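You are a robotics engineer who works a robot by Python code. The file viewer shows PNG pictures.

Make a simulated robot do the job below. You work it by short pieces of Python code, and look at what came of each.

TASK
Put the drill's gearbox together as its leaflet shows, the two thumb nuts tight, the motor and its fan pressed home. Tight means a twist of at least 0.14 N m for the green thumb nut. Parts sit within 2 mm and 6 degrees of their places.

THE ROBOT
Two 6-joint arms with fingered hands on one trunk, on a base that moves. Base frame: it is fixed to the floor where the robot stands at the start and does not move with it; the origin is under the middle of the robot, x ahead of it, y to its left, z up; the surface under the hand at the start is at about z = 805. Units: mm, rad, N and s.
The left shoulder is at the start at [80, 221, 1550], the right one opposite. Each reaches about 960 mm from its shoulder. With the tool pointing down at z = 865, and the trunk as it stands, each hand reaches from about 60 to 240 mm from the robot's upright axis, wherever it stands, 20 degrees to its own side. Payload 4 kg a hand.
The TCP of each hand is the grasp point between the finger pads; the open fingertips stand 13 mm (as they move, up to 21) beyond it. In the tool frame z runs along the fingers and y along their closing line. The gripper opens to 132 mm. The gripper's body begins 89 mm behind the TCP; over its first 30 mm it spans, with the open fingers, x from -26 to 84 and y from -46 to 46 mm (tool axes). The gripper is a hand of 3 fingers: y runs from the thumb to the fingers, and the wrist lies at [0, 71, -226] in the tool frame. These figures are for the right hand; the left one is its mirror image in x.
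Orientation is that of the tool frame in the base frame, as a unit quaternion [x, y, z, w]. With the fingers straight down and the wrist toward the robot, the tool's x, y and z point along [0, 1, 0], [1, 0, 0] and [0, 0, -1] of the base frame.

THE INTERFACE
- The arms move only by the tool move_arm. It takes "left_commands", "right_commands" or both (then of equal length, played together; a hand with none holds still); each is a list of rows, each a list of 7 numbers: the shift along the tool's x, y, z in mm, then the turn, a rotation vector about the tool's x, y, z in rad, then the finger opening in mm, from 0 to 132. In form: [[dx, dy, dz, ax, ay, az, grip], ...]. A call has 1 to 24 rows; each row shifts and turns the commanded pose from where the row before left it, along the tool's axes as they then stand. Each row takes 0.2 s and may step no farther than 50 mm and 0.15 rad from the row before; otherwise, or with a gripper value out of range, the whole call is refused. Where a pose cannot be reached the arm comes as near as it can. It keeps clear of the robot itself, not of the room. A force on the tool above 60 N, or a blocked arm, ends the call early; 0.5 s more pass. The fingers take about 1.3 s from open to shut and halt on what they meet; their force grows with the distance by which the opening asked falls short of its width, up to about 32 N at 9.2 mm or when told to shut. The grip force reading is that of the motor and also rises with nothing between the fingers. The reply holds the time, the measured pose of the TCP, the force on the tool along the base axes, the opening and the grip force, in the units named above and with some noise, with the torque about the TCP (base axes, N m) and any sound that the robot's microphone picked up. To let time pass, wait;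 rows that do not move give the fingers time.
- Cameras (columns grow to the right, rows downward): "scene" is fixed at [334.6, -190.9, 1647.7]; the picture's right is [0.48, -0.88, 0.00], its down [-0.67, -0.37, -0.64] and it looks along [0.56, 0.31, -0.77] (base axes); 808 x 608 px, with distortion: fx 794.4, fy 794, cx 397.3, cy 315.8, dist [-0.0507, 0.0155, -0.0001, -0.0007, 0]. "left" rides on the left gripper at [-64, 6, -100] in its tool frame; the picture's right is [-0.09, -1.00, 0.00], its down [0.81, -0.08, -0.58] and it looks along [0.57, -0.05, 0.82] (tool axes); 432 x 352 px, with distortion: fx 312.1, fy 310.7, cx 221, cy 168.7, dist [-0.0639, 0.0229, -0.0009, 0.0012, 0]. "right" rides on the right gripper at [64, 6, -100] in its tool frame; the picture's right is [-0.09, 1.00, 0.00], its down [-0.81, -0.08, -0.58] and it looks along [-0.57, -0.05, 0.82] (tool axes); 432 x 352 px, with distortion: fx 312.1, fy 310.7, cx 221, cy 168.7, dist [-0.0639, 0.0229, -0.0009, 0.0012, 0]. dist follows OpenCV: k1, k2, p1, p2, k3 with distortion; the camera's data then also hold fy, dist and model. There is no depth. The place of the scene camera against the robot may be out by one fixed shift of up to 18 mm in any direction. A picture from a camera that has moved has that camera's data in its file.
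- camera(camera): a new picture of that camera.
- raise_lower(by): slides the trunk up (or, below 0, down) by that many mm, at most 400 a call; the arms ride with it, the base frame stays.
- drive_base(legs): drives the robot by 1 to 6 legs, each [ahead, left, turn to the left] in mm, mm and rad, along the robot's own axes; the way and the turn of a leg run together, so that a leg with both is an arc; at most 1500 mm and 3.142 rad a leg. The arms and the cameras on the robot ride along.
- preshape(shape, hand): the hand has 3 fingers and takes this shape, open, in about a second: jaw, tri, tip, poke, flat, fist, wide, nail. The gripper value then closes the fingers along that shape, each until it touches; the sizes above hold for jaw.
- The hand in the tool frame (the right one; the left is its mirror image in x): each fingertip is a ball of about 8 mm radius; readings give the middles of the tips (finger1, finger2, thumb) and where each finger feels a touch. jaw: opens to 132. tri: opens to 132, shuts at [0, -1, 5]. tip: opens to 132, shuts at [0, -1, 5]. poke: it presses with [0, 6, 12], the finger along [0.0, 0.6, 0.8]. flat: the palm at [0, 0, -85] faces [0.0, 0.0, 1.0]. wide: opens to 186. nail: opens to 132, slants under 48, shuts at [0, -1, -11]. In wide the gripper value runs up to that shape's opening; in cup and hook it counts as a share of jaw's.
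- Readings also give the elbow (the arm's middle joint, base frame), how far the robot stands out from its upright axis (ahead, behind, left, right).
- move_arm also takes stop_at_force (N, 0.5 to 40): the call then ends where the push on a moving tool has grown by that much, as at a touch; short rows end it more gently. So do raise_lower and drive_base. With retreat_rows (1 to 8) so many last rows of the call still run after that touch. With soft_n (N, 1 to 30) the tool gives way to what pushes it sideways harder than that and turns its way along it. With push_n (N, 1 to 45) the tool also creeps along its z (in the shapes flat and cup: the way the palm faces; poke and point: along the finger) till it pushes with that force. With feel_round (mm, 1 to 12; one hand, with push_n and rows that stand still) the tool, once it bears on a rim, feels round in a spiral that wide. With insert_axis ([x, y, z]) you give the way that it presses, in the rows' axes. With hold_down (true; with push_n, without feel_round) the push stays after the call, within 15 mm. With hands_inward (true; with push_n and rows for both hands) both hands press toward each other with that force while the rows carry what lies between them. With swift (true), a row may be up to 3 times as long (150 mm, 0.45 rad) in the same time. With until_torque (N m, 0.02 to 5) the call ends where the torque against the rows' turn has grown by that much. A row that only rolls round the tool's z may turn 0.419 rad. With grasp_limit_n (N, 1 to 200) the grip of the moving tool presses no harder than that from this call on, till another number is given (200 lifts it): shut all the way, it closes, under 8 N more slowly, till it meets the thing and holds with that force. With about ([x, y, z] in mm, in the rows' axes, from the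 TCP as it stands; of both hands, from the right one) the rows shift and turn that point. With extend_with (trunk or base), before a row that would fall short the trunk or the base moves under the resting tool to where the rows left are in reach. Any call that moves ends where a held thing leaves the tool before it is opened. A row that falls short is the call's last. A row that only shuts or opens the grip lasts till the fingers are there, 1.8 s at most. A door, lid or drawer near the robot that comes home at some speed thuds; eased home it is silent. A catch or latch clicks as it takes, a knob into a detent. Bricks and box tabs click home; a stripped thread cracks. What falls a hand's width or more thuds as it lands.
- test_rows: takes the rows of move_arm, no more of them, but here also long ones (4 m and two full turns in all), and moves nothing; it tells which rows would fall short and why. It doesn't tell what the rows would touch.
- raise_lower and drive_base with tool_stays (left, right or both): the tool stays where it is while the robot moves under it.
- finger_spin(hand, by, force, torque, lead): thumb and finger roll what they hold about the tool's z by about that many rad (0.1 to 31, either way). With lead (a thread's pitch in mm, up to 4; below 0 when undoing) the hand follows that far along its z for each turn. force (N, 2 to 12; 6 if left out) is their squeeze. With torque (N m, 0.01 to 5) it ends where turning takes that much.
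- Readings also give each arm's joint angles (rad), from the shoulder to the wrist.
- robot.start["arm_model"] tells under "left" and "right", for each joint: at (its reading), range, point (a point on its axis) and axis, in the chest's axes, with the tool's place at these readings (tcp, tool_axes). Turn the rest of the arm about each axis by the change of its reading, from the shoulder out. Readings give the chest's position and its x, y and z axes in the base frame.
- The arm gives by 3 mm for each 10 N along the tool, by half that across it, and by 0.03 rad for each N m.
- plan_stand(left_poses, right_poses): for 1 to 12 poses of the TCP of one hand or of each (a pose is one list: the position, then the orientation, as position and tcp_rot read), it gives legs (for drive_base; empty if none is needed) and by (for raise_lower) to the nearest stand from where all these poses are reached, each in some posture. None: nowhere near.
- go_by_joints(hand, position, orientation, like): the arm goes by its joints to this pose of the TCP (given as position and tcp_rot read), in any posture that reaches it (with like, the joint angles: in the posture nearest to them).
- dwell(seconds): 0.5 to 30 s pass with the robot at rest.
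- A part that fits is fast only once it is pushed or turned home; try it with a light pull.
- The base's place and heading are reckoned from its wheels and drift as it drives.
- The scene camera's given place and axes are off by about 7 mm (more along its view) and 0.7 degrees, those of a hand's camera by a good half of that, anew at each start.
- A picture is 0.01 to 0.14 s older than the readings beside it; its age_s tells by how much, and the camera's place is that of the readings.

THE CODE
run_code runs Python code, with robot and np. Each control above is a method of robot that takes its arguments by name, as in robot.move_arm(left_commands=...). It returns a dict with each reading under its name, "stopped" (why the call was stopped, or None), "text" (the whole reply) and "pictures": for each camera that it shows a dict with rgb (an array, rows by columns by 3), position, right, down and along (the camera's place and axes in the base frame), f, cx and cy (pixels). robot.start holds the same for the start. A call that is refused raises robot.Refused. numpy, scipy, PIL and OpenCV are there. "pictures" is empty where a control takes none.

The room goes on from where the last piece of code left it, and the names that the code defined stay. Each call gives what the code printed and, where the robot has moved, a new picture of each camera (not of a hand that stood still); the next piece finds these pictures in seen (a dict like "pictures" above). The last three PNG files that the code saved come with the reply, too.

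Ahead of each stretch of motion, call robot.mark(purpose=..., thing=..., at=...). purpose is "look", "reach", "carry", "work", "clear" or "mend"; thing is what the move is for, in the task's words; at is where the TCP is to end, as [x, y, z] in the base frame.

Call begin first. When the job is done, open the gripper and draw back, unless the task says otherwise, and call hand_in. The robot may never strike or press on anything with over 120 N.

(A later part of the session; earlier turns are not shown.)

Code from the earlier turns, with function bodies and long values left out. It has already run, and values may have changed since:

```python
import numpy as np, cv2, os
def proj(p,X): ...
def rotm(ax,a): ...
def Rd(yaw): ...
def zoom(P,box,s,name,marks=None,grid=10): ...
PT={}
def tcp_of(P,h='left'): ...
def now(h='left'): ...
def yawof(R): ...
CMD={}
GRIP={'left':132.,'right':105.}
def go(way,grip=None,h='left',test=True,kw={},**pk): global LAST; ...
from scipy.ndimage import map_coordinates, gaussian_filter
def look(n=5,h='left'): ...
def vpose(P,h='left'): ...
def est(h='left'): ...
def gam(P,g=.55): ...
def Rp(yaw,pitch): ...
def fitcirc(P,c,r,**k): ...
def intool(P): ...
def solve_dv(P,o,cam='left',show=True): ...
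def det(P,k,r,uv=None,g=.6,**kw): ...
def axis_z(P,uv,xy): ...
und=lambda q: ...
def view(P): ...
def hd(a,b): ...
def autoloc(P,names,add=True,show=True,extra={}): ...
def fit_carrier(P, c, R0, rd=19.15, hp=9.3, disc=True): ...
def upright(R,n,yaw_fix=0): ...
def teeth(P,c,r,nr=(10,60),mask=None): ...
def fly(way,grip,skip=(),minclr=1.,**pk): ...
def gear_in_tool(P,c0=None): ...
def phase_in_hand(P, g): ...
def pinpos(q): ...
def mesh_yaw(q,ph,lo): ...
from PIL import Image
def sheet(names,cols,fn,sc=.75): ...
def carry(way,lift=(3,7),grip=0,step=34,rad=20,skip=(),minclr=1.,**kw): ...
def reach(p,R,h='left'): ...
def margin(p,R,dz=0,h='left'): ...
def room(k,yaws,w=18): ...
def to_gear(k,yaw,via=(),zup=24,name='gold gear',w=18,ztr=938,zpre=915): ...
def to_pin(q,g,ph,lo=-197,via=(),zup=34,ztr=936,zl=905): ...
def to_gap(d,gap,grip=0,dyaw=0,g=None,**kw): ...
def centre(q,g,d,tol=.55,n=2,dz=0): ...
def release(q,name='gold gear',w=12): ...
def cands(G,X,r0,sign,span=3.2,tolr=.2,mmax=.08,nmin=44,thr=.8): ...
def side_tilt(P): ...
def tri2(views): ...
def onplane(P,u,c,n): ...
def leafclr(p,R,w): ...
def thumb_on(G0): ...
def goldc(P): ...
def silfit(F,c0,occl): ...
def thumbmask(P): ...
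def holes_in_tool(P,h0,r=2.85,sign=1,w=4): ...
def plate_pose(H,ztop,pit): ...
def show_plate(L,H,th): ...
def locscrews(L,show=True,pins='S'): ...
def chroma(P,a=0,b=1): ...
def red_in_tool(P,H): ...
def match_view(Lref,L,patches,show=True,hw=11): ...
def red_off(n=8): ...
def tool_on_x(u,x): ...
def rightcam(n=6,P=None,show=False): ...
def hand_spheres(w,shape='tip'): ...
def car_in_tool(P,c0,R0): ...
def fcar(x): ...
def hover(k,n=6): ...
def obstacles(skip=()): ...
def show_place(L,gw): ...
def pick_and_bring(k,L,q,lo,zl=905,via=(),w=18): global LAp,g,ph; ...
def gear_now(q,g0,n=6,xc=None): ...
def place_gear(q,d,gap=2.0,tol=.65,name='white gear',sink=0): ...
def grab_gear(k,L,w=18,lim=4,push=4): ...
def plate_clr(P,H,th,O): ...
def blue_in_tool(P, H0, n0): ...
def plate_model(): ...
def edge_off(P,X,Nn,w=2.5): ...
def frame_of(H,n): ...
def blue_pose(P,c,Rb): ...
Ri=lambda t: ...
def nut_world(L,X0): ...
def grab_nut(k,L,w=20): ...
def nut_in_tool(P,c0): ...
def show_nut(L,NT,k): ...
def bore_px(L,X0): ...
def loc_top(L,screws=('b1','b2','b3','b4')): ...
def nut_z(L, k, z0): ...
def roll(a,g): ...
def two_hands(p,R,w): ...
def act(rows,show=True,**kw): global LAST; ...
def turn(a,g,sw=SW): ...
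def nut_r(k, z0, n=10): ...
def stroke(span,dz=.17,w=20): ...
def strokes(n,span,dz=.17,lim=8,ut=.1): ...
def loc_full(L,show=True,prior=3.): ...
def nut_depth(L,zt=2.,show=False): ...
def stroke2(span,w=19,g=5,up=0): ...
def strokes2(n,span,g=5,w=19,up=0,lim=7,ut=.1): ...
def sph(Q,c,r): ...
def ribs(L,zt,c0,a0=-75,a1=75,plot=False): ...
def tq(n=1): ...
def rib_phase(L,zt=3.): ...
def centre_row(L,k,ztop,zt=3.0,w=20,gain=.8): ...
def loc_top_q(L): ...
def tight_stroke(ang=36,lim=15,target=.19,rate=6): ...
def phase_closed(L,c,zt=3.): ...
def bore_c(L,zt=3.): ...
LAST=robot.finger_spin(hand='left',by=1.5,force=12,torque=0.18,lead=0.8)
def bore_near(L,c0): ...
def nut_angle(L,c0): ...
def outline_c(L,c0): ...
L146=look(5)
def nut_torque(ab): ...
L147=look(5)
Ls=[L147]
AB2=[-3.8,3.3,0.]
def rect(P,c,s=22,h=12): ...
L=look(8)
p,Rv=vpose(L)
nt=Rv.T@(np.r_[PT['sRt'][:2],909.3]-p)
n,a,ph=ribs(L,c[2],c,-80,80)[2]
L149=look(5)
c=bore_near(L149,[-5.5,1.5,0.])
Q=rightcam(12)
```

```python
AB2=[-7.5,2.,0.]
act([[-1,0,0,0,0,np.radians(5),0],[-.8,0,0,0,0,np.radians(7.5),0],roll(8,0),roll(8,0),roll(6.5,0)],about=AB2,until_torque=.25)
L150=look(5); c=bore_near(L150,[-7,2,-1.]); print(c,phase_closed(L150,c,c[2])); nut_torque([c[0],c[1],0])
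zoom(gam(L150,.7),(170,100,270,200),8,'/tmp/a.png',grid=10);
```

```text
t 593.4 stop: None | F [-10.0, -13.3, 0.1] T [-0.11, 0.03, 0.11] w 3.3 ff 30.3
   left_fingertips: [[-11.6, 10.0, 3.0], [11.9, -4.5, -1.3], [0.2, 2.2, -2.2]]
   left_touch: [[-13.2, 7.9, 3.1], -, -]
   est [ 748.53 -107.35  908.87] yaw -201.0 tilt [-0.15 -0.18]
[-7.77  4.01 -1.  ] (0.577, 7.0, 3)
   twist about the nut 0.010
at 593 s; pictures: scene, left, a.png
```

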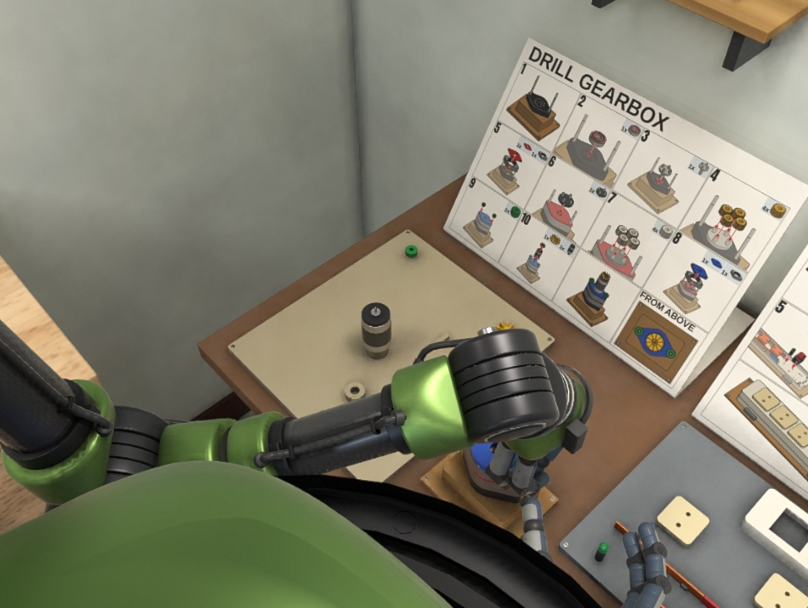

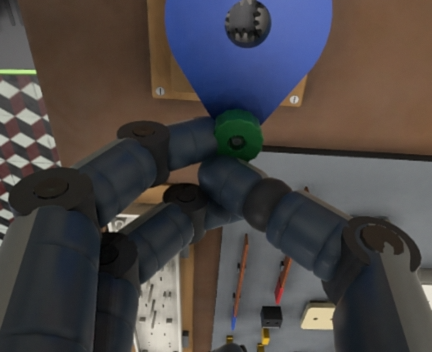

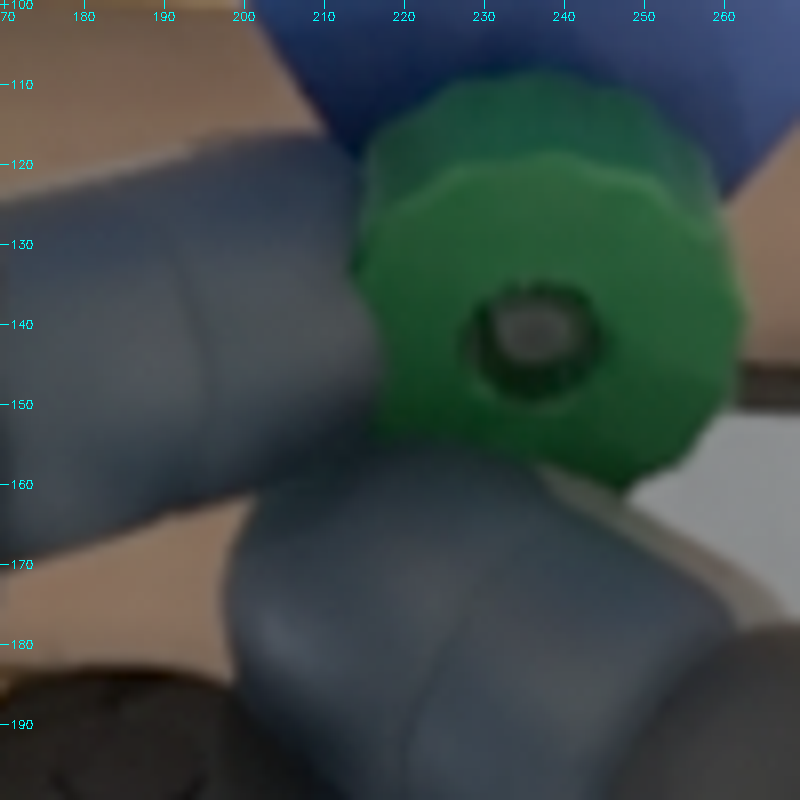

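```python
robot.mark(purpose='mend',thing='green thumb nut',at=[757.,-94.5,912.5])
act([[4,1,0,0,0,0,0],[4,1,0,0,0,0,0],[1,0,-1,0,0,0,12],[0,0,-3,0,0,0,30],[0,0,0,0,0,0,42],roll(0,42),roll(0,42)],grasp_limit_n=200)
L=look(8); L151=L; loc_full(L); p,Rv=vpose(L); nt=Rv.T@(np.r_[PT['sRt'][:2],909.3]-p); c=outline_c(L,nt); print('nut in tool',nt,c)
n,a,ph=ribs(L,c[2],c,-80,80)[2]; print('nut angle %.1f'%((ph-yawof(tcp_of(L,'left')[1]))%(360/14)),a)
print(LAST['text'].split('trunk travel')[1])
```

```text
t 595.6 stop: None | F [-0.2, 1.0, -0.1] T [0.04, -0.02, 0.0] w 41.7 ff 0.1
   left_mean force: [-0.01, -0.3, 0.07]
   left_fingertips: [[-12.2, 28.8, 5.3], [11.7, 28.9, 5.5], [0.0, -30.0, 4.3]]
   est [ 747.76 -109.75  911.87] yaw -201.3 tilt [-0.05  0.17]
nut in tool [-14.55  -2.63   3.06] [-15.19  -1.7    3.06]
nut angle 18.9 0.102
 left (down, up): [-652.0, 188.0]
robot x, y, heading: [322.8, 73.7, -0.292]
stands out: [532.0, 290.0, 321.0, 392.0]
chest position: [321.4, 72.7, 1399.5]
chest axes: [[0.9571, -0.2898, -0.0013], [0.2898, 0.9571, 0.0006], [0.0011, -0.001, 1.0]]
at 596 s; pictures: scene, left
```

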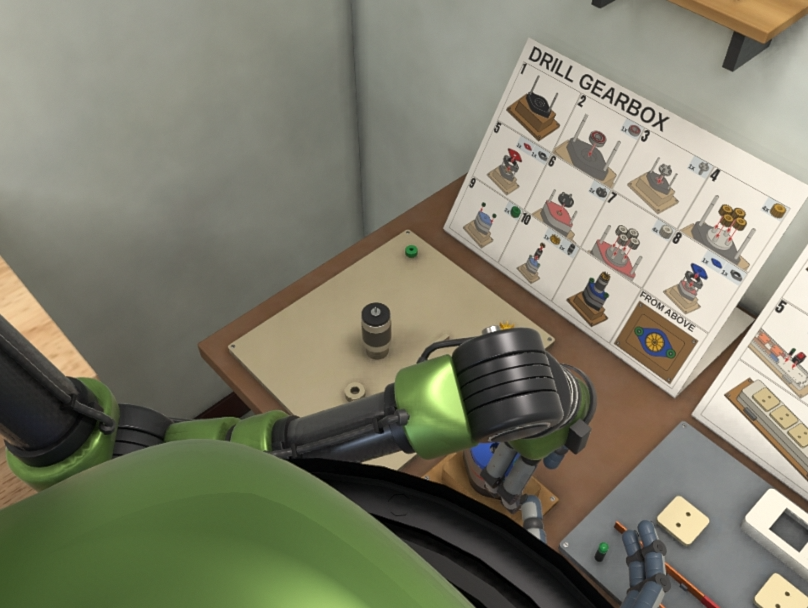

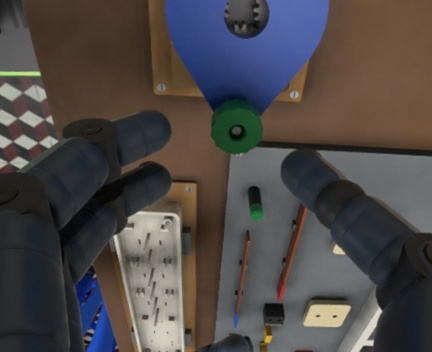

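```python
robot.mark(purpose='work',thing='green thumb nut',at=[742.,-90.5,909.])
def ftool():
    R=CMD['left'][1]; F=np.array(LAST.get('left_mean force',LAST['left_contact_force'])); return R.T@F
e=np.array([-15+.5,-2.2+10.5,3.])
act([[*(e*s),0,0,0,42] for s in (.3,.45,.25)]+[[0,2.5,0,0,0,0,42]]*3+[roll(0,42)]*2,stop_at_force=14)
print('F tool',ftool())
L=look(6); L152=L; loc_full(L); p,Rv=vpose(L); nt=Rv.T@(np.r_[PT['sRt'][:2],909.3]-p); print('nut in tool',nt,outline_c(L,nt))
zoom(gam(L,.7),(200,100,340,240),6,'/tmp/a.png',grid=10);
```

```text
t 597.8 stop: None | F [3.1, -1.1, -0.7] T [-0.01, -0.03, -0.03] w 44.0 ff 0.1
   left_mean force: [2.78, -0.6, 0.3]
   left_fingertips: [[-12.2, 28.8, 5.3], [11.7, 28.9, 5.5], [0.2, -31.6, 4.1]]
   left_touch: [-, -, [-1.7, -25.0, 4.1]]
   est [739.15 -91.85 909.35] yaw -201.2 tilt [-0.03  0.19]
F tool [-0.45 -2.81 -0.3 ]
nut in tool [ -0.51 -17.    -0.78] [ -1.63 -15.97  -0.78]
at 598 s; pictures: scene, left, a.png
```

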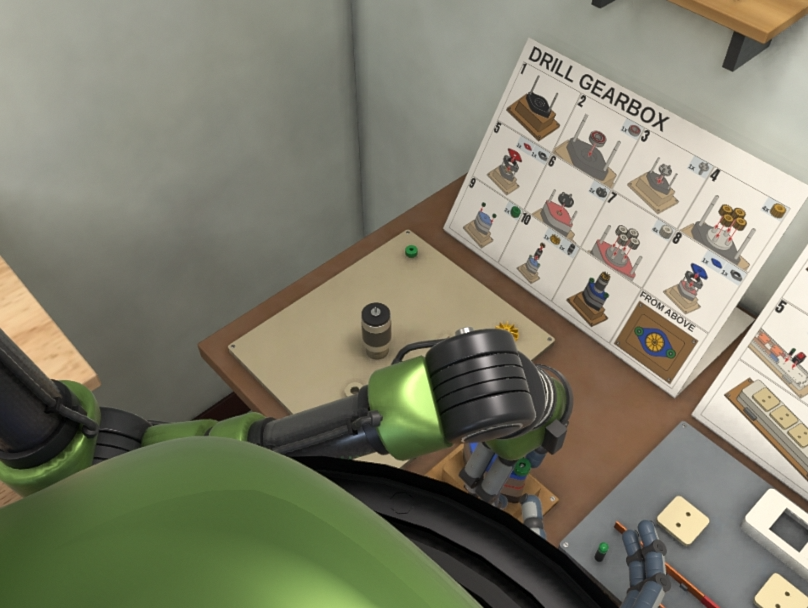

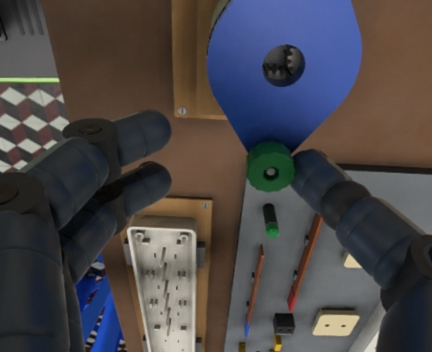

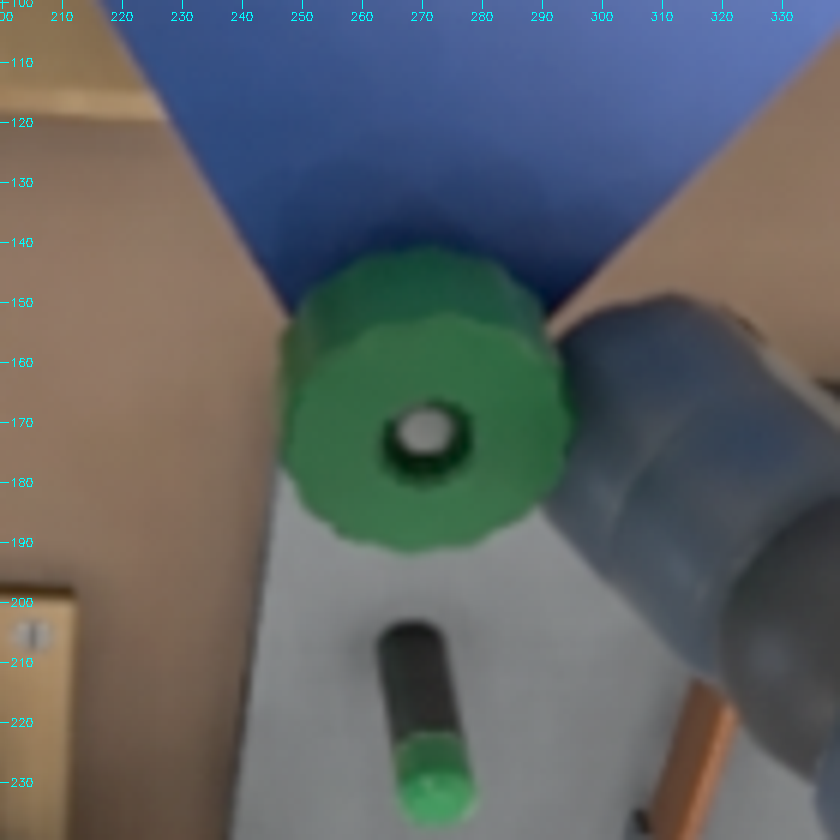

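```python
act([[-.3,3,0,0,0,0,42]]*3+[[0,3,0,0,0,0,42]]*4+[roll(0,42)]*2,stop_at_force=16)
print('F tool',ftool())
def thumb_state(name=None):
    L=look(6); loc_full(L); p,Rv=vpose(L); nt=Rv.T@(np.r_[PT[KS][:2],909.3]-p); c=outline_c(L,nt); F=ftool(); th=L['tips'][2]; tc=LAST.get('left_touch',[None]*3)[2]
    n=(th-c)[:2]; d=np.linalg.norm(n); n/=d; t=np.array([n[1],-n[0]])
    _,a,ph=ribs(L,c[2],c,-55,90)[2]
    print('nut',np.round(nt,1),np.round(c,1),'thumb',th,'touch',tc,'d %.1f'%d,'alpha %.0f'%np.degrees(np.arctan2(n[0],-n[1])),'N %.1f Ft %.1f twist %.3f'%(F[:2]@n,F[:2]@t,F[:2]@t*.0086),'sensor %.3f'%nut_torque([c[0],c[1],0]),'nut angle %.1f (%.2f)'%((ph-yawof(tcp_of(L,'left')[1]))%(360/14),a))
    u=proj(intool(L),c); u0,v0=int(u[0]),int(u[1]); zoom(gam(L,.7),(u0-55,v0-60,min(432,u0+85),v0+60),6,name,grid=10); return L
KS='sRt'; L153=thumb_state('/tmp/a.png')
Q=rightcam(12); zoom(gam(Q,.8),(165,130,265,205),10,'/tmp/b.png',grid=10);
```

```text
t 599.7 stop: stopped in row 7 (left hand): the force on the tool changed by as much as was asked; the commanded pose now lies on the row's line, as far along as the tool got | F [17.9, -9.8, -2.1] T [-0.03, 0.0, -0.13] w 45.8 ff 0.1
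   left_fingertips: [[-12.2, 28.8, 5.3], [11.7, 28.9, 5.5], [0.2, -35.5, 5.2]]
   left_touch: [-, -, [-0.6, -28.7, 5.7]]
   stopped in row 7 (left hand): the force on the tool changed by as much as was asked; the commanded pose now lies on the row's line, as far along as the tool got
   est [735.04 -89.51 910.32] yaw -201.5 tilt [ 0.75 -0.34]
F tool [  2.54 -20.22   2.39]
   twist about the nut -0.031
nut [ -0.9 -21.9   0.7] [ -2.3 -20.4   0.7] thumb [  0.2 -35.5   5.2] touch [-0.6, -28.7, 5.7] d 15.3 alpha 9 N 20.4 Ft 0.8 twist 0.007 sensor -0.031 nut angle 15.2 (0.10)
at 600 s; pictures: scene, left, a.png, b.png
```

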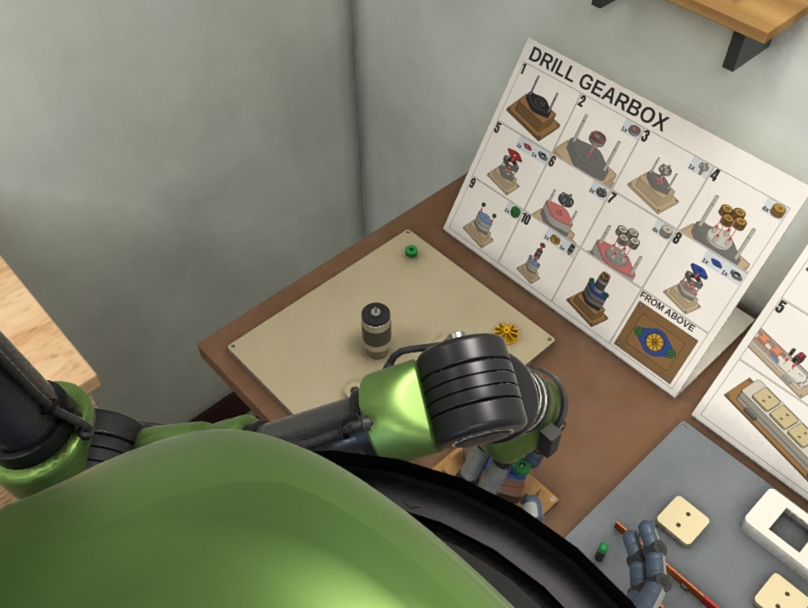

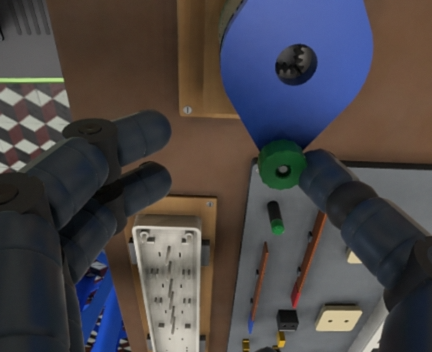

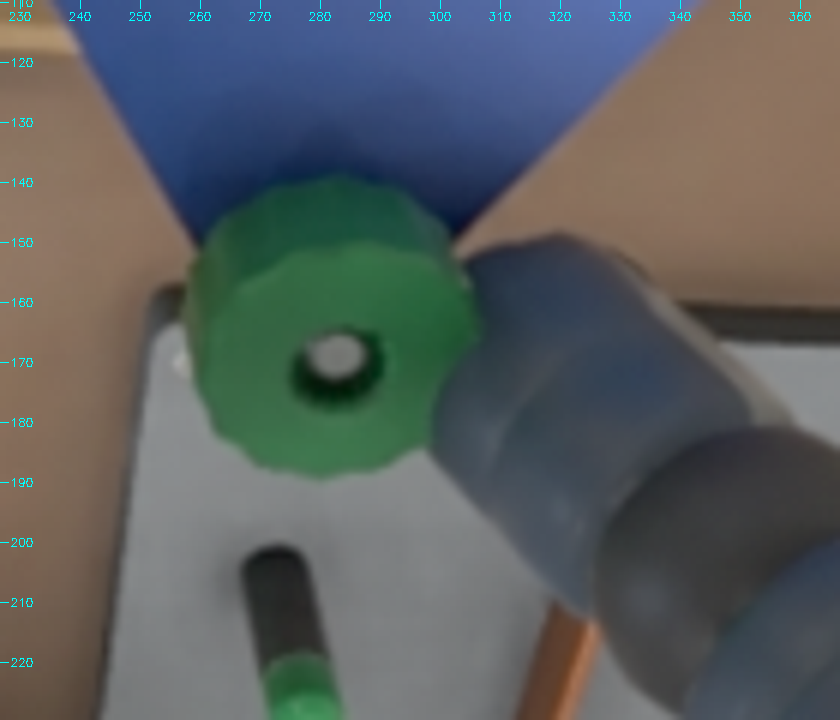

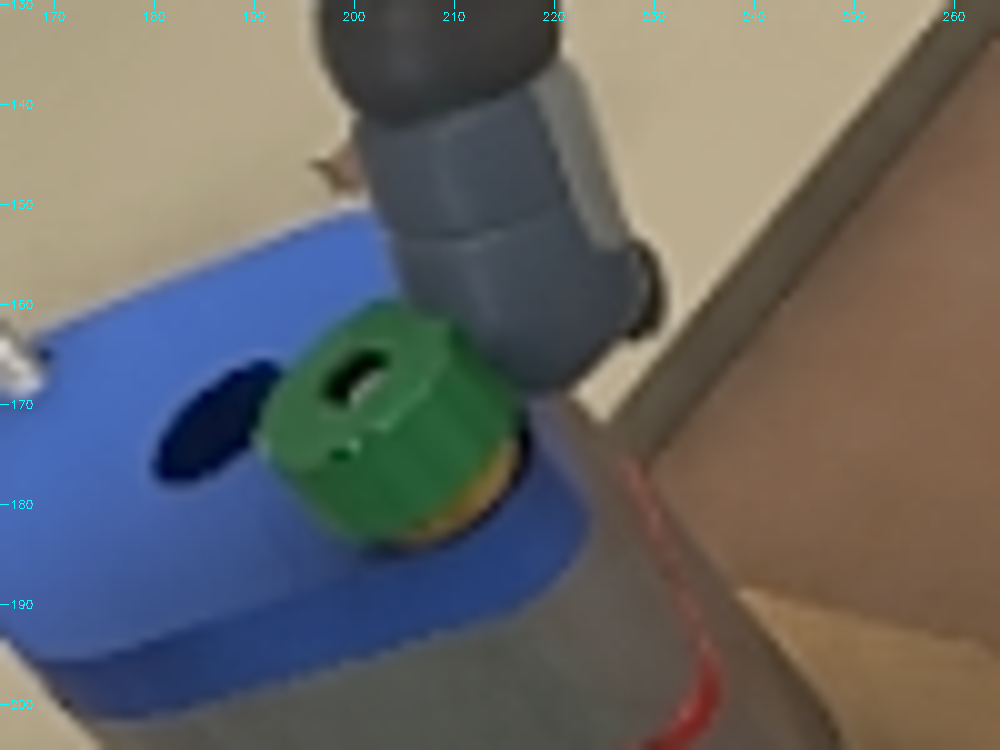

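```python
act([[2.5,.5,0,0,0,0,42]]*3+[roll(0,42)]*2,stop_at_force=12)
print('F tool',ftool()); L154=thumb_state('/tmp/a.png')
```

```text
t 601.5 stop: stopped in row 5 (left hand): the force on the tool changed by as much as was asked; the commanded pose now lies on the row's line, as far along as the tool got | F [-10.6, -2.4, 4.3] T [0.02, -0.08, -0.01] w 35.4 ff 0.1
   left_mean force: [15.4, -10.79, -1.18]
   left_fingertips: [[-12.2, 28.8, 5.3], [11.7, 28.9, 5.5], [-0.8, -14.4, 0.3]]
   left_touch: [-, -, [-6.3, -19.8, 3.7]]
   stopped in row 5 (left hand): the force on the tool changed by as much as was asked; the commanded pose now lies on the row's line, as far along as the tool got
   est [726.77 -98.69 914.71] yaw -201.6 tilt [ 0.1  -0.32]
F tool [  4.37 -18.28   1.27]
   twist about the nut 0.028
nut [-11.7 -26.1   4.5] [-12.8 -25.1   4.5] thumb [ -0.8 -14.4   0.3] touch [-6.3, -19.8, 3.7] d 16.1 alpha 132 N -8.9 Ft 16.6 twist 0.143 sensor 0.028 nut angle 18.9 (0.08)
at 602 s; pictures: scene, left, a.png
```

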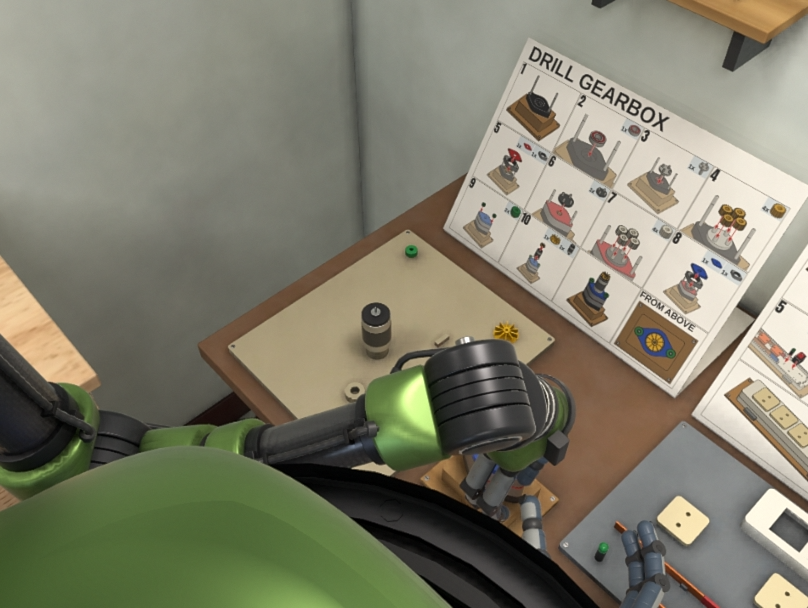

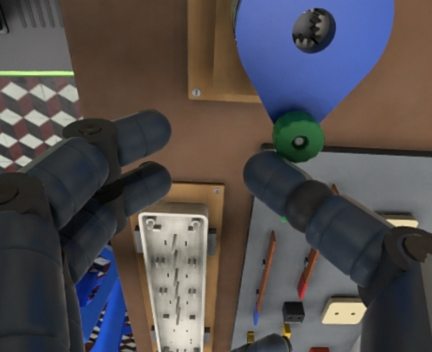

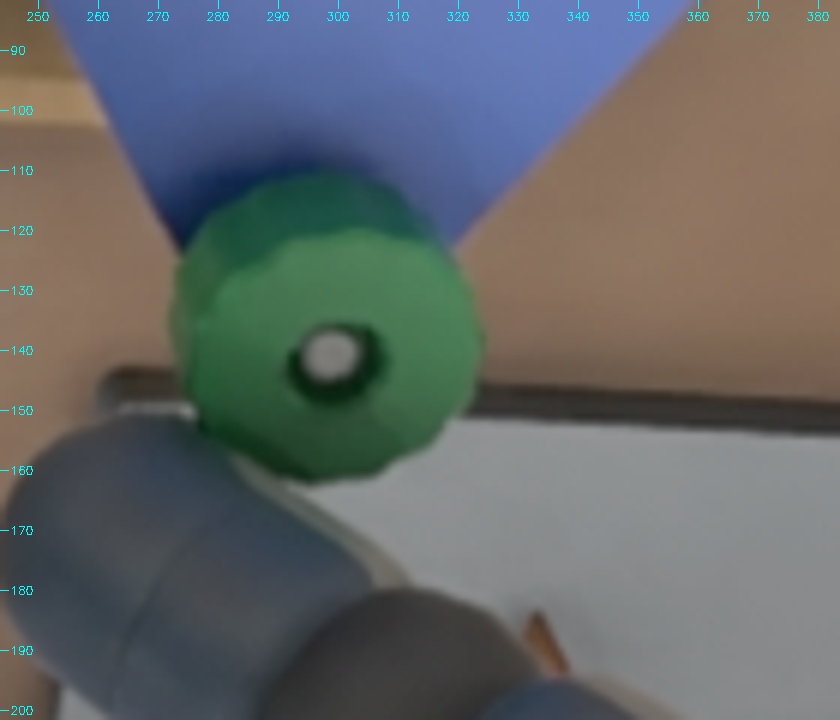

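```python
robot.mark(purpose='mend',thing='green thumb nut',at=[759.,-99.,909.])
CMD['left']=(est(),now()[1]); GRIP['left']=42
p0,R0_=CMD['left']; RN=Rp(-163,-4); NUT=np.r_[PT['sRt'][:2],909.3]; ABT=np.array([-4.8,2.5,0]); pN=NUT-RN@(ABT+[0,0,1.0])+[1.3,-.8,0]
act([[3,4,-4,0,0,0,42],[2,3,-8,0,0,0,42],[0,0,-4,0,0,0,42]],grasp_limit_n=200)
assert np.abs(LAST['left_contact_force']).max()<3
go([(pN+[0,0,18],RN)],grip=26,step=14)
L=look(8); L155=L; loc_full(L); p,Rv=vpose(L); nt=Rv.T@(NUT-p); c=outline_c(L,nt); print('nut in tool',nt,c)
n,a,ph=ribs(L,c[2],c,-80,80)[2]; print('nut angle %.1f'%((ph-yawof(tcp_of(L,'left')[1]))%(360/14)),a)
```

```text
t 602.7 stop: None | F [0.1, 0.0, 0.0] T [0.01, 0.0, 0.01] w 42.0 ff 0.1
   left_fingertips: [[-12.2, 28.8, 5.3], [11.7, 28.9, 5.5], [-0.7, -30.8, 4.3]]
   est [721.95 -99.77 928.43] yaw -201.5 tilt [ 0.08 -0.16]
t 605.2 stop: None | F [-0.2, 0.3, 0.0] T [0.0, 0.03, -0.03] w 25.3 ff 0.0
   left_fingertips: [[-11.8, 21.3, 6.5], [11.8, 20.8, 4.5], [-0.5, -22.6, 4.5]]
tcp [ 760.59 -101.7   928.87] yaw -163.13 tilt [-3.5 -1.2] | cmd [ 759.96 -100.09  928.12] -163.00
nut in tool [-5.3   1.96 20.05] [-6.03  2.1  20.05]
nut angle 21.0 0.084
at 605 s; pictures: scene, left
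```

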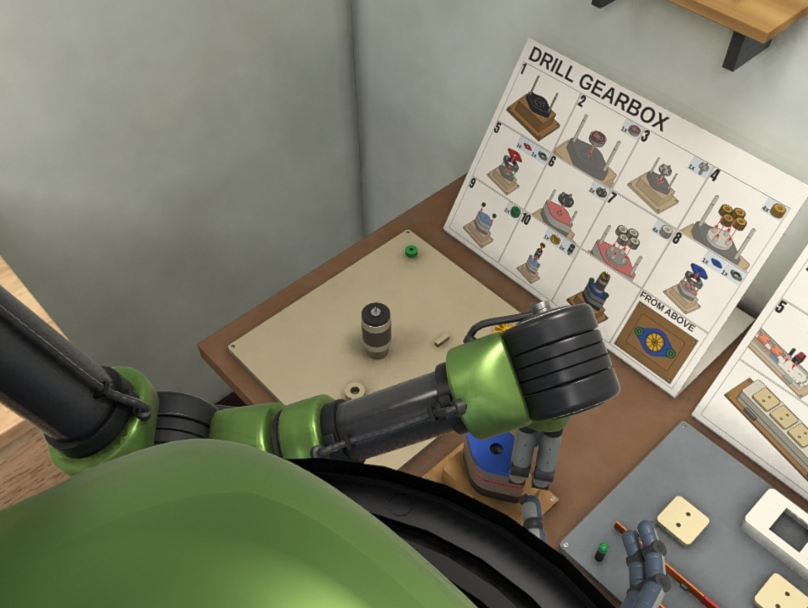

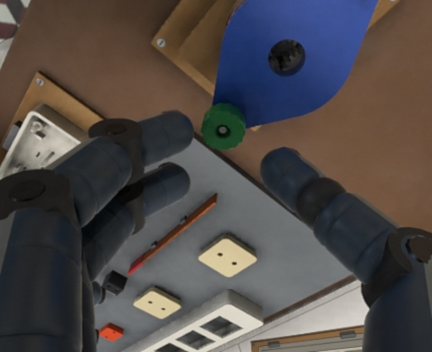

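```python
e=np.array([-.9,-.4,19.3])
act([[*(e*s),0,0,0,24] for s in (.25,.4,.25,.1)]+[roll(0,24)]*2)
L=look(8); L156=L; loc_full(L); p,Rv=vpose(L); nt=Rv.T@(NUT-p); c=outline_c(L,nt); print('nut in tool',nt,c)
n,a,ph=ribs(L,c[2],c,-80,80)[2]; print('nut angle %.1f'%((ph-yawof(tcp_of(L,'left')[1]))%(360/14)),a)
```

```text
t 606.5 stop: None | F [1.0, -0.3, 0.4] T [0.04, 0.04, -0.02] w 24.6 ff 0.0
   left_mean force: [0.12, -0.26, 0.09]
   left_fingertips: [[-12.2, 19.6, 4.7], [11.5, 20.8, 5.1], [-0.1, -20.3, 3.8]]
   est [ 759.16 -100.18  907.95] yaw -163.1 tilt [-3.51 -1.42]
nut in tool [-3.98  2.32 -0.89] [-5.31  2.22 -0.89]
nut angle 19.8 0.12
at 607 s; pictures: scene, left
```

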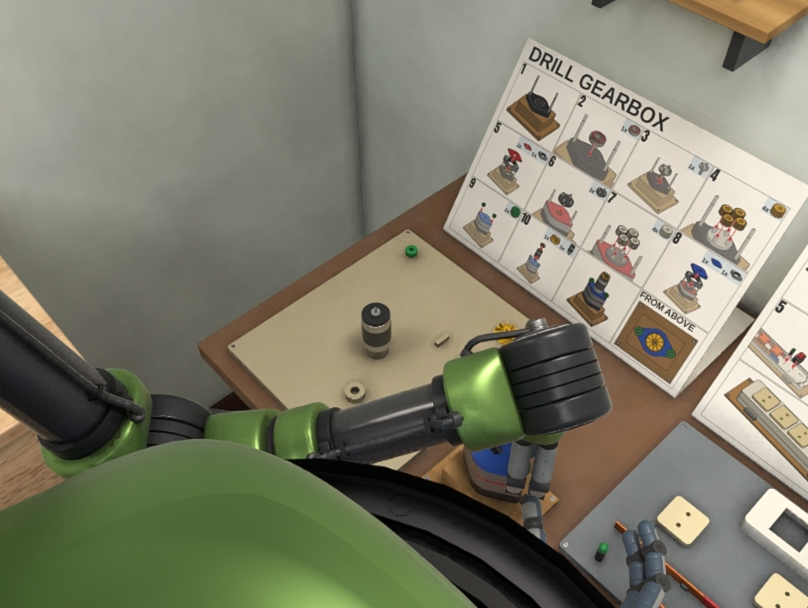

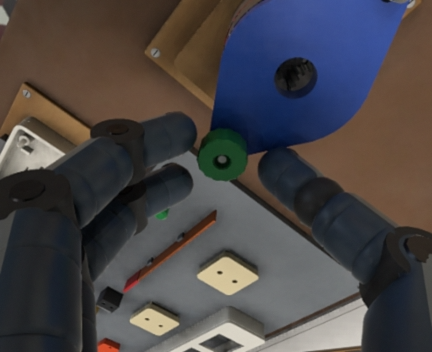

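```python
robot.mark(purpose='work',thing='green thumb nut',at=[758.,-100.,908.5])
AB2=[-4.6,2.3,0.]
act([[-.3,0,-.6,0,0,0,21],roll(0,0),roll(0,0),roll(15,0),roll(15,0)],about=AB2,grasp_limit_n=22,until_torque=.19)
L157=look(5); c=bore_near(L157,[-4.5,2.5,0.]); print(c,phase_closed(L157,c,c[2])); nut_torque([c[0],c[1],0])
zoom(gam(L157,.7),(170,100,270,200),8,'/tmp/a.png',grid=10);
```

```text
t 609.0 stop: stopped in row 5 (left hand): the torque grew by the amount asked; the commanded pose is now the measured one | F [-1.9, 13.6, 4.7] T [0.0, 0.05, -0.02] w 0.0 ff 21.9
   left_fingertips: [[-11.6, -3.3, 1.3], [11.3, -11.2, -3.7], [-0.4, 13.1, -5.8]]
   left_touch: [[-7.1, 3.8, 0.4], [7.0, -1.5, -5.0], [0.1, 7.9, -6.2]]
   stopped in row 5 (left hand): the torque grew by the amount asked; the commanded pose is now the measured one
   est [752.82 -95.65 909.43] yaw -191.3 tilt [-4.18 -0.55]
Traceback (most recent call last):
  File "code240", line 5, in <module>
    L157=look(5); c=bore_near(L157,[-4.5,2.5,0.]); print(c,phase_closed(L157,c,c[2])); nut_torque([c[0],c[1],0])
                                                           ~~~~~~~~~~~~^^^^^^^^^^^^^
  File "code225", line 10, in phase_closed
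    s=least_squares(lambda q:np.array(rows)@q-np.array(y),np.r_[8.6,0,8.6,0,8.6,0,0,0],loss='soft_l1',f_scale=.08); q=s.x
  File "code225", line 10, in <lambda>
    s=least_squares(lambda q:np.array(rows)@q-np.array(y),np.r_[8.6,0,8.6,0,8.6,0,0,0],loss='soft_l1',f_scale=.08); q=s.x
                             ~~~~~~~~~~~~~~^~
ValueError: matmul: Input operand 1 has a mismatch in its core dimension 0, with gufunc signature (n?,k),(k,m?)->(n?,m?) (size 8 is different from 0)
at 609 s; pictures: scene, left
```

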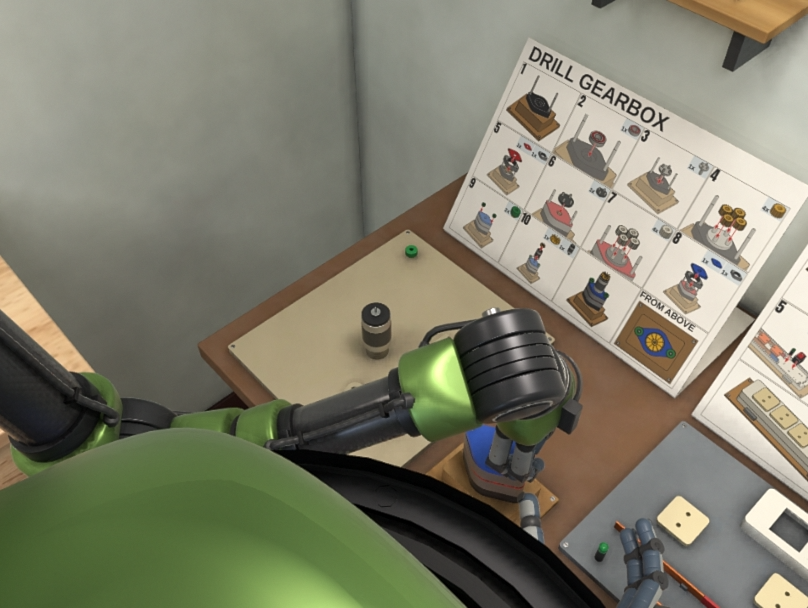

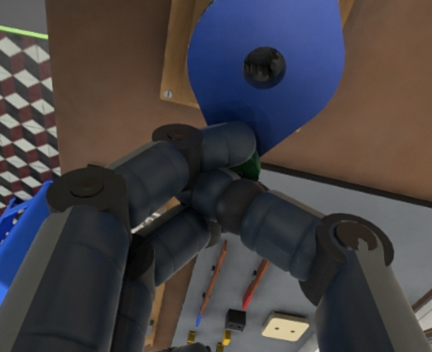

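```python
robot.mark(purpose='mend',thing='green thumb nut',at=[756.,-96.,925.])
act([[-2,0,-5,0,0,0,0],[0,0,-7,0,0,0,8],[1,-2,-4,0,0,0,24],roll(0,24),roll(0,24)],grasp_limit_n=200)
L=look(8); L158=L; loc_full(L); p,Rv=vpose(L); nt=Rv.T@(NUT-p); c=outline_c(L,nt); print('nut in tool',nt,c)
n,a,ph=ribs(L,c[2],c,-80,80)[2]; print('nut angle %.1f'%((ph-yawof(tcp_of(L,'left')[1]))%(360/14)),a)
zoom(gam(L,.7),(170,90,270,190),8,'/tmp/a.png',grid=10); Q=rightcam(12); zoom(gam(Q,.8),(150,140,240,205),11,'/tmp/b.png',grid=10);
```

```text
t 610.7 stop: None | F [-4.2, 5.2, -37.2] T [-0.08, -0.14, 0.05] w 9.1 ff 0.1
   left_mean force: [-5.96, 6.3, -36.29]
   left_fingertips: [[-12.5, -1.3, -3.5], [12.3, -3.6, -5.3], [0.5, 9.2, -7.3]]
   left_touch: [[-7.0, 0.4, 1.7], [6.5, -0.1, -1.9], [-0.9, 6.0, -1.4]]
   est [752.86 -95.75 906.67] yaw -191.4 tilt [-4.16 -0.44]
nut in tool [-3.7  -2.84  6.08] [ 1.59 -3.27  6.08]
nut angle 11.5 0.0
at 616 s; pictures: scene, left, a.png, b.png
```

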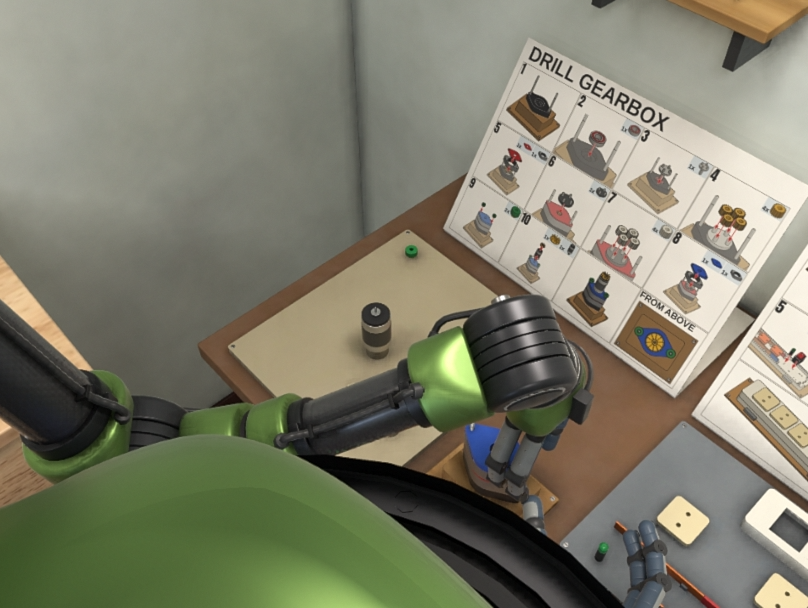

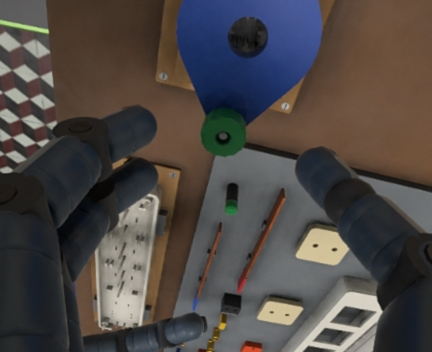

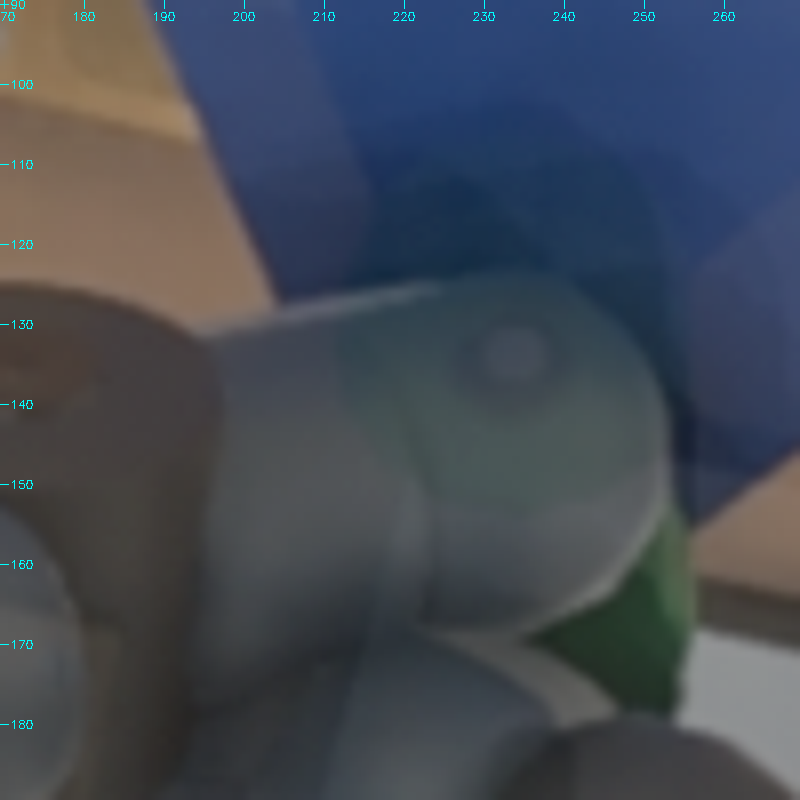

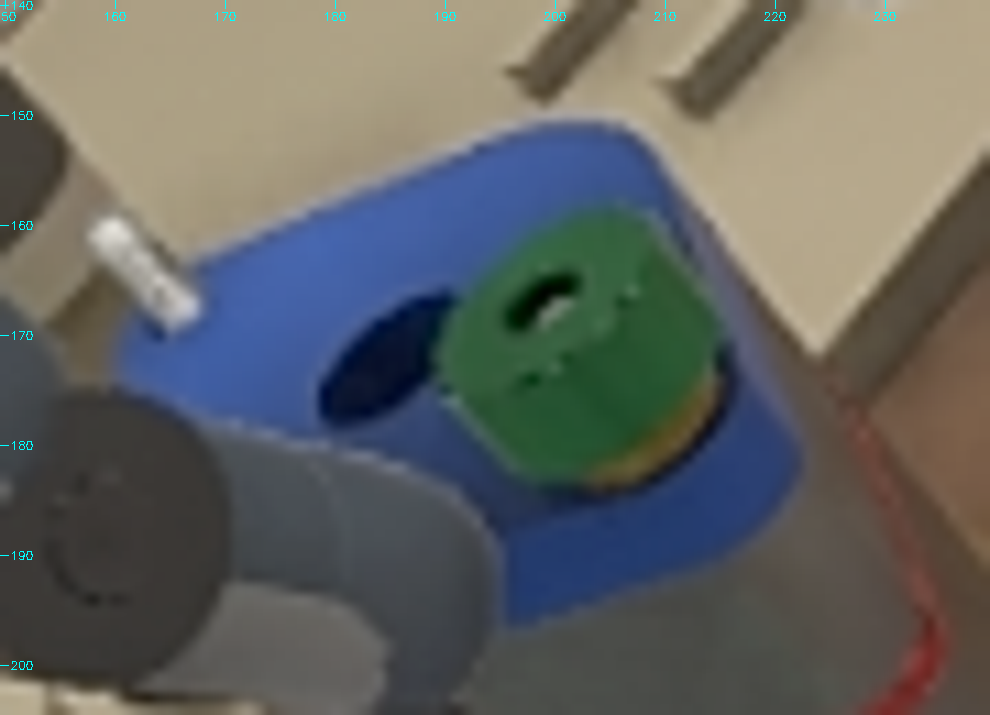

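```python
LAST=robot.dwell(seconds=0.5); print(LAST['text']); CMD['left']=(est(),now()[1])
L=look(8); L158=L; loc_full(L); p,Rv=vpose(L); nt=Rv.T@(NUT-p); c=outline_c(L,nt); print('tcp',p,'nut in tool',nt,c)
n,a,ph=ribs(L,c[2],c,-80,80)[2]; print('nut angle %.1f'%((ph-yawof(tcp_of(L,'left')[1]))%(360/14)),a)
zoom(gam(L,.7),(170,90,270,190),8,'/tmp/a.png',grid=10)
```

```text
clock: 616.7
left_position: [756.4, -102.5, 924.4]
left_tcp_rot: [-0.632, 0.774, 0.015, -0.035]
left_contact_force: [0.8, -0.7, -0.1]
left_mean force: [-0.08, -0.15, 0.25]
left_ft_torque: [0.01, 0.01, 0.0]
left_width: 24.1
left_finger_force: 0.0
left_shape: tip
left_fingertips: [[-12.3, 20.0, 5.1], [12.5, 20.2, 4.8], [-0.4, -20.6, 4.1]]
left_joint angles: [-0.668, 0.164, 0.0, 1.869, -0.4, -1.532, -2.454]
left_elbow: [516.5, 181.7, 1035.6]
right_position: [696.5, -178.0, 960.8]
right_tcp_rot: [0.714, 0.001, 0.623, -0.32]
right_contact_force: [-0.1, -0.1, 1.0]
right_mean force: [0.15, -0.24, 0.07]
right_ft_torque: [0.01, 0.02, -0.01]
right_width: 106.4
right_finger_force: 0.2
right_shape: jaw
right_fingertips: [[11.5, 59.4, 4.6], [-11.6, 60.0, 4.4], [-0.9, -61.8, 4.2]]
right_joint angles: [0.457, -0.286, 0.0, 1.688, 1.812, -1.901, 0.297]
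right_elbow: [284.1, -109.8, 1029.3]
trunk travel left (down, up): [-652.0, 188.0]
robot x, y, heading: [322.8, 73.7, -0.292]
stands out: [535.0, 290.0, 321.0, 392.0]
chest position: [322.6, 73.9, 1399.4]
chest axes: [[0.9571, -0.2898, -0.0015], [0.2898, 0.9571, 0.0007], [0.0013, -0.0011, 1.0]]
tcp [ 755.38 -100.38  924.99] nut in tool [-5.26  0.52 15.59] [-6.11  0.23 15.59]
nut angle 3.8 0.102
at 617 s; pictures: scene, left, a.png
```

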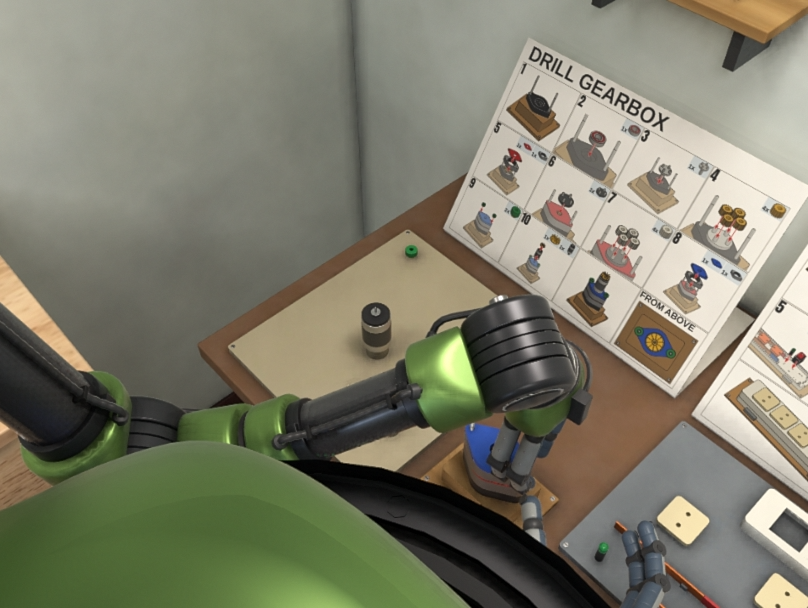

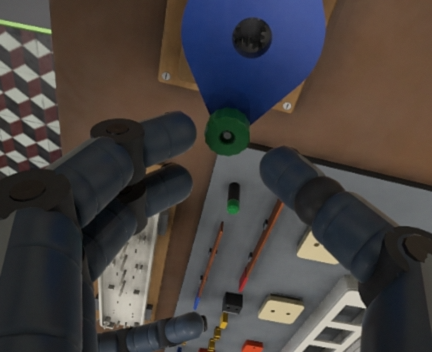

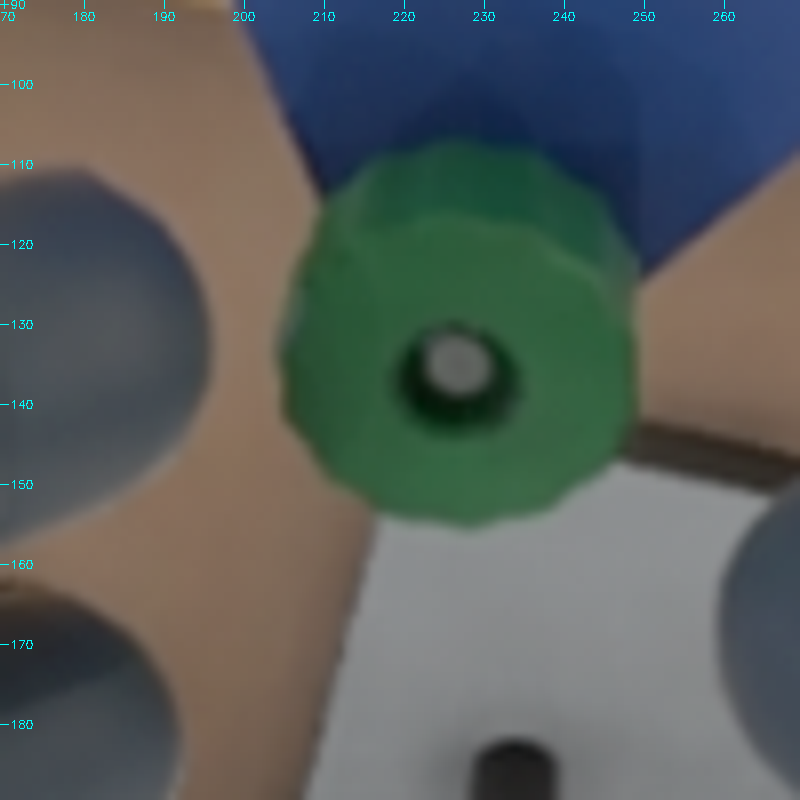

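```python
def Rt(yaw,pit,rol): return Rd(yaw)@rotm((1,0,0),np.radians(pit))@rotm((0,1,0),np.radians(rol))
RG=Rt(-184,-5,-5.5); print('dz of f1,f2,thumb',[(RG@np.array(v))[2].round(2) for v in ((-12,12,5),(12,12,5),(0,-12,3.9))])
CN=np.array([0,2.3,4.5])   # nut axis passes here in the tool
def goal(R,k,zf,f):
    q=PT[k]-R@CN; q[2]=zf-(R@np.array(f))[2]; return q
pG=goal(RG,'sRt',906.7,(-12,12,5.)); print(pG,[margin(pG,Rt(y,-5,-5.5)) for y in (-184,-200,-212,-218)],two_hands(pG,RG,22))
p,Rv=vpose(L158); off=CMD['left'][0]-p
robot.mark(purpose='reach',thing='green thumb nut',at=[float(x) for x in pG])
go([(pG+off+[0,0,11],RG),(pG+off+[0,0,1.5],RG)],grip=22,step=7,rad=5,rstep=.07)
L=look(8); L159=L; loc_full(L); p,Rv=vpose(L); nt=Rv.T@(NUT-p); c=outline_c(L,nt); print('tcp',p,'goal',pG,'nut in tool',nt,c,'tips z',(p+L['tips']@Rv.T)[:,2])
Q=rightcam(12); zoom(gam(Q,.75),(165,130,245,205),11,'/tmp/b.png',marks=[sph(Q,t,r) for t,r in zip(p+L['tips']@Rv.T,(7.8,7.8,8.7))],grid=10);
```

```text
dz of f1,f2,thumb [np.float64(-2.77), np.float64(-5.06), np.float64(-4.91)]
[757.45 -96.07 909.47] [0.39, 0.38, 0.18, 0.08] 25.5
t 618.4 stop: None | F [-0.1, 1.1, 0.3] T [0.03, -0.04, -0.01] w 21.1 ff 0.1
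   left_fingertips: [[-11.8, 18.6, 4.1], [11.9, 17.8, 6.5], [0.4, -20.2, 3.9]]
tcp [756.56 -97.62 910.27] yaw -184.04 tilt [-4.42  5.63] | cmd [758.07 -98.21 910.33] -184.00
tcp [756.97 -96.95 912.69] goal [757.45 -96.07 909.47] nut in tool [-1.01  1.97  3.68] [-1.09  1.67  3.68] tips z [911.27 906.7  907.06]
at 618 s; pictures: scene, left, b.png
```

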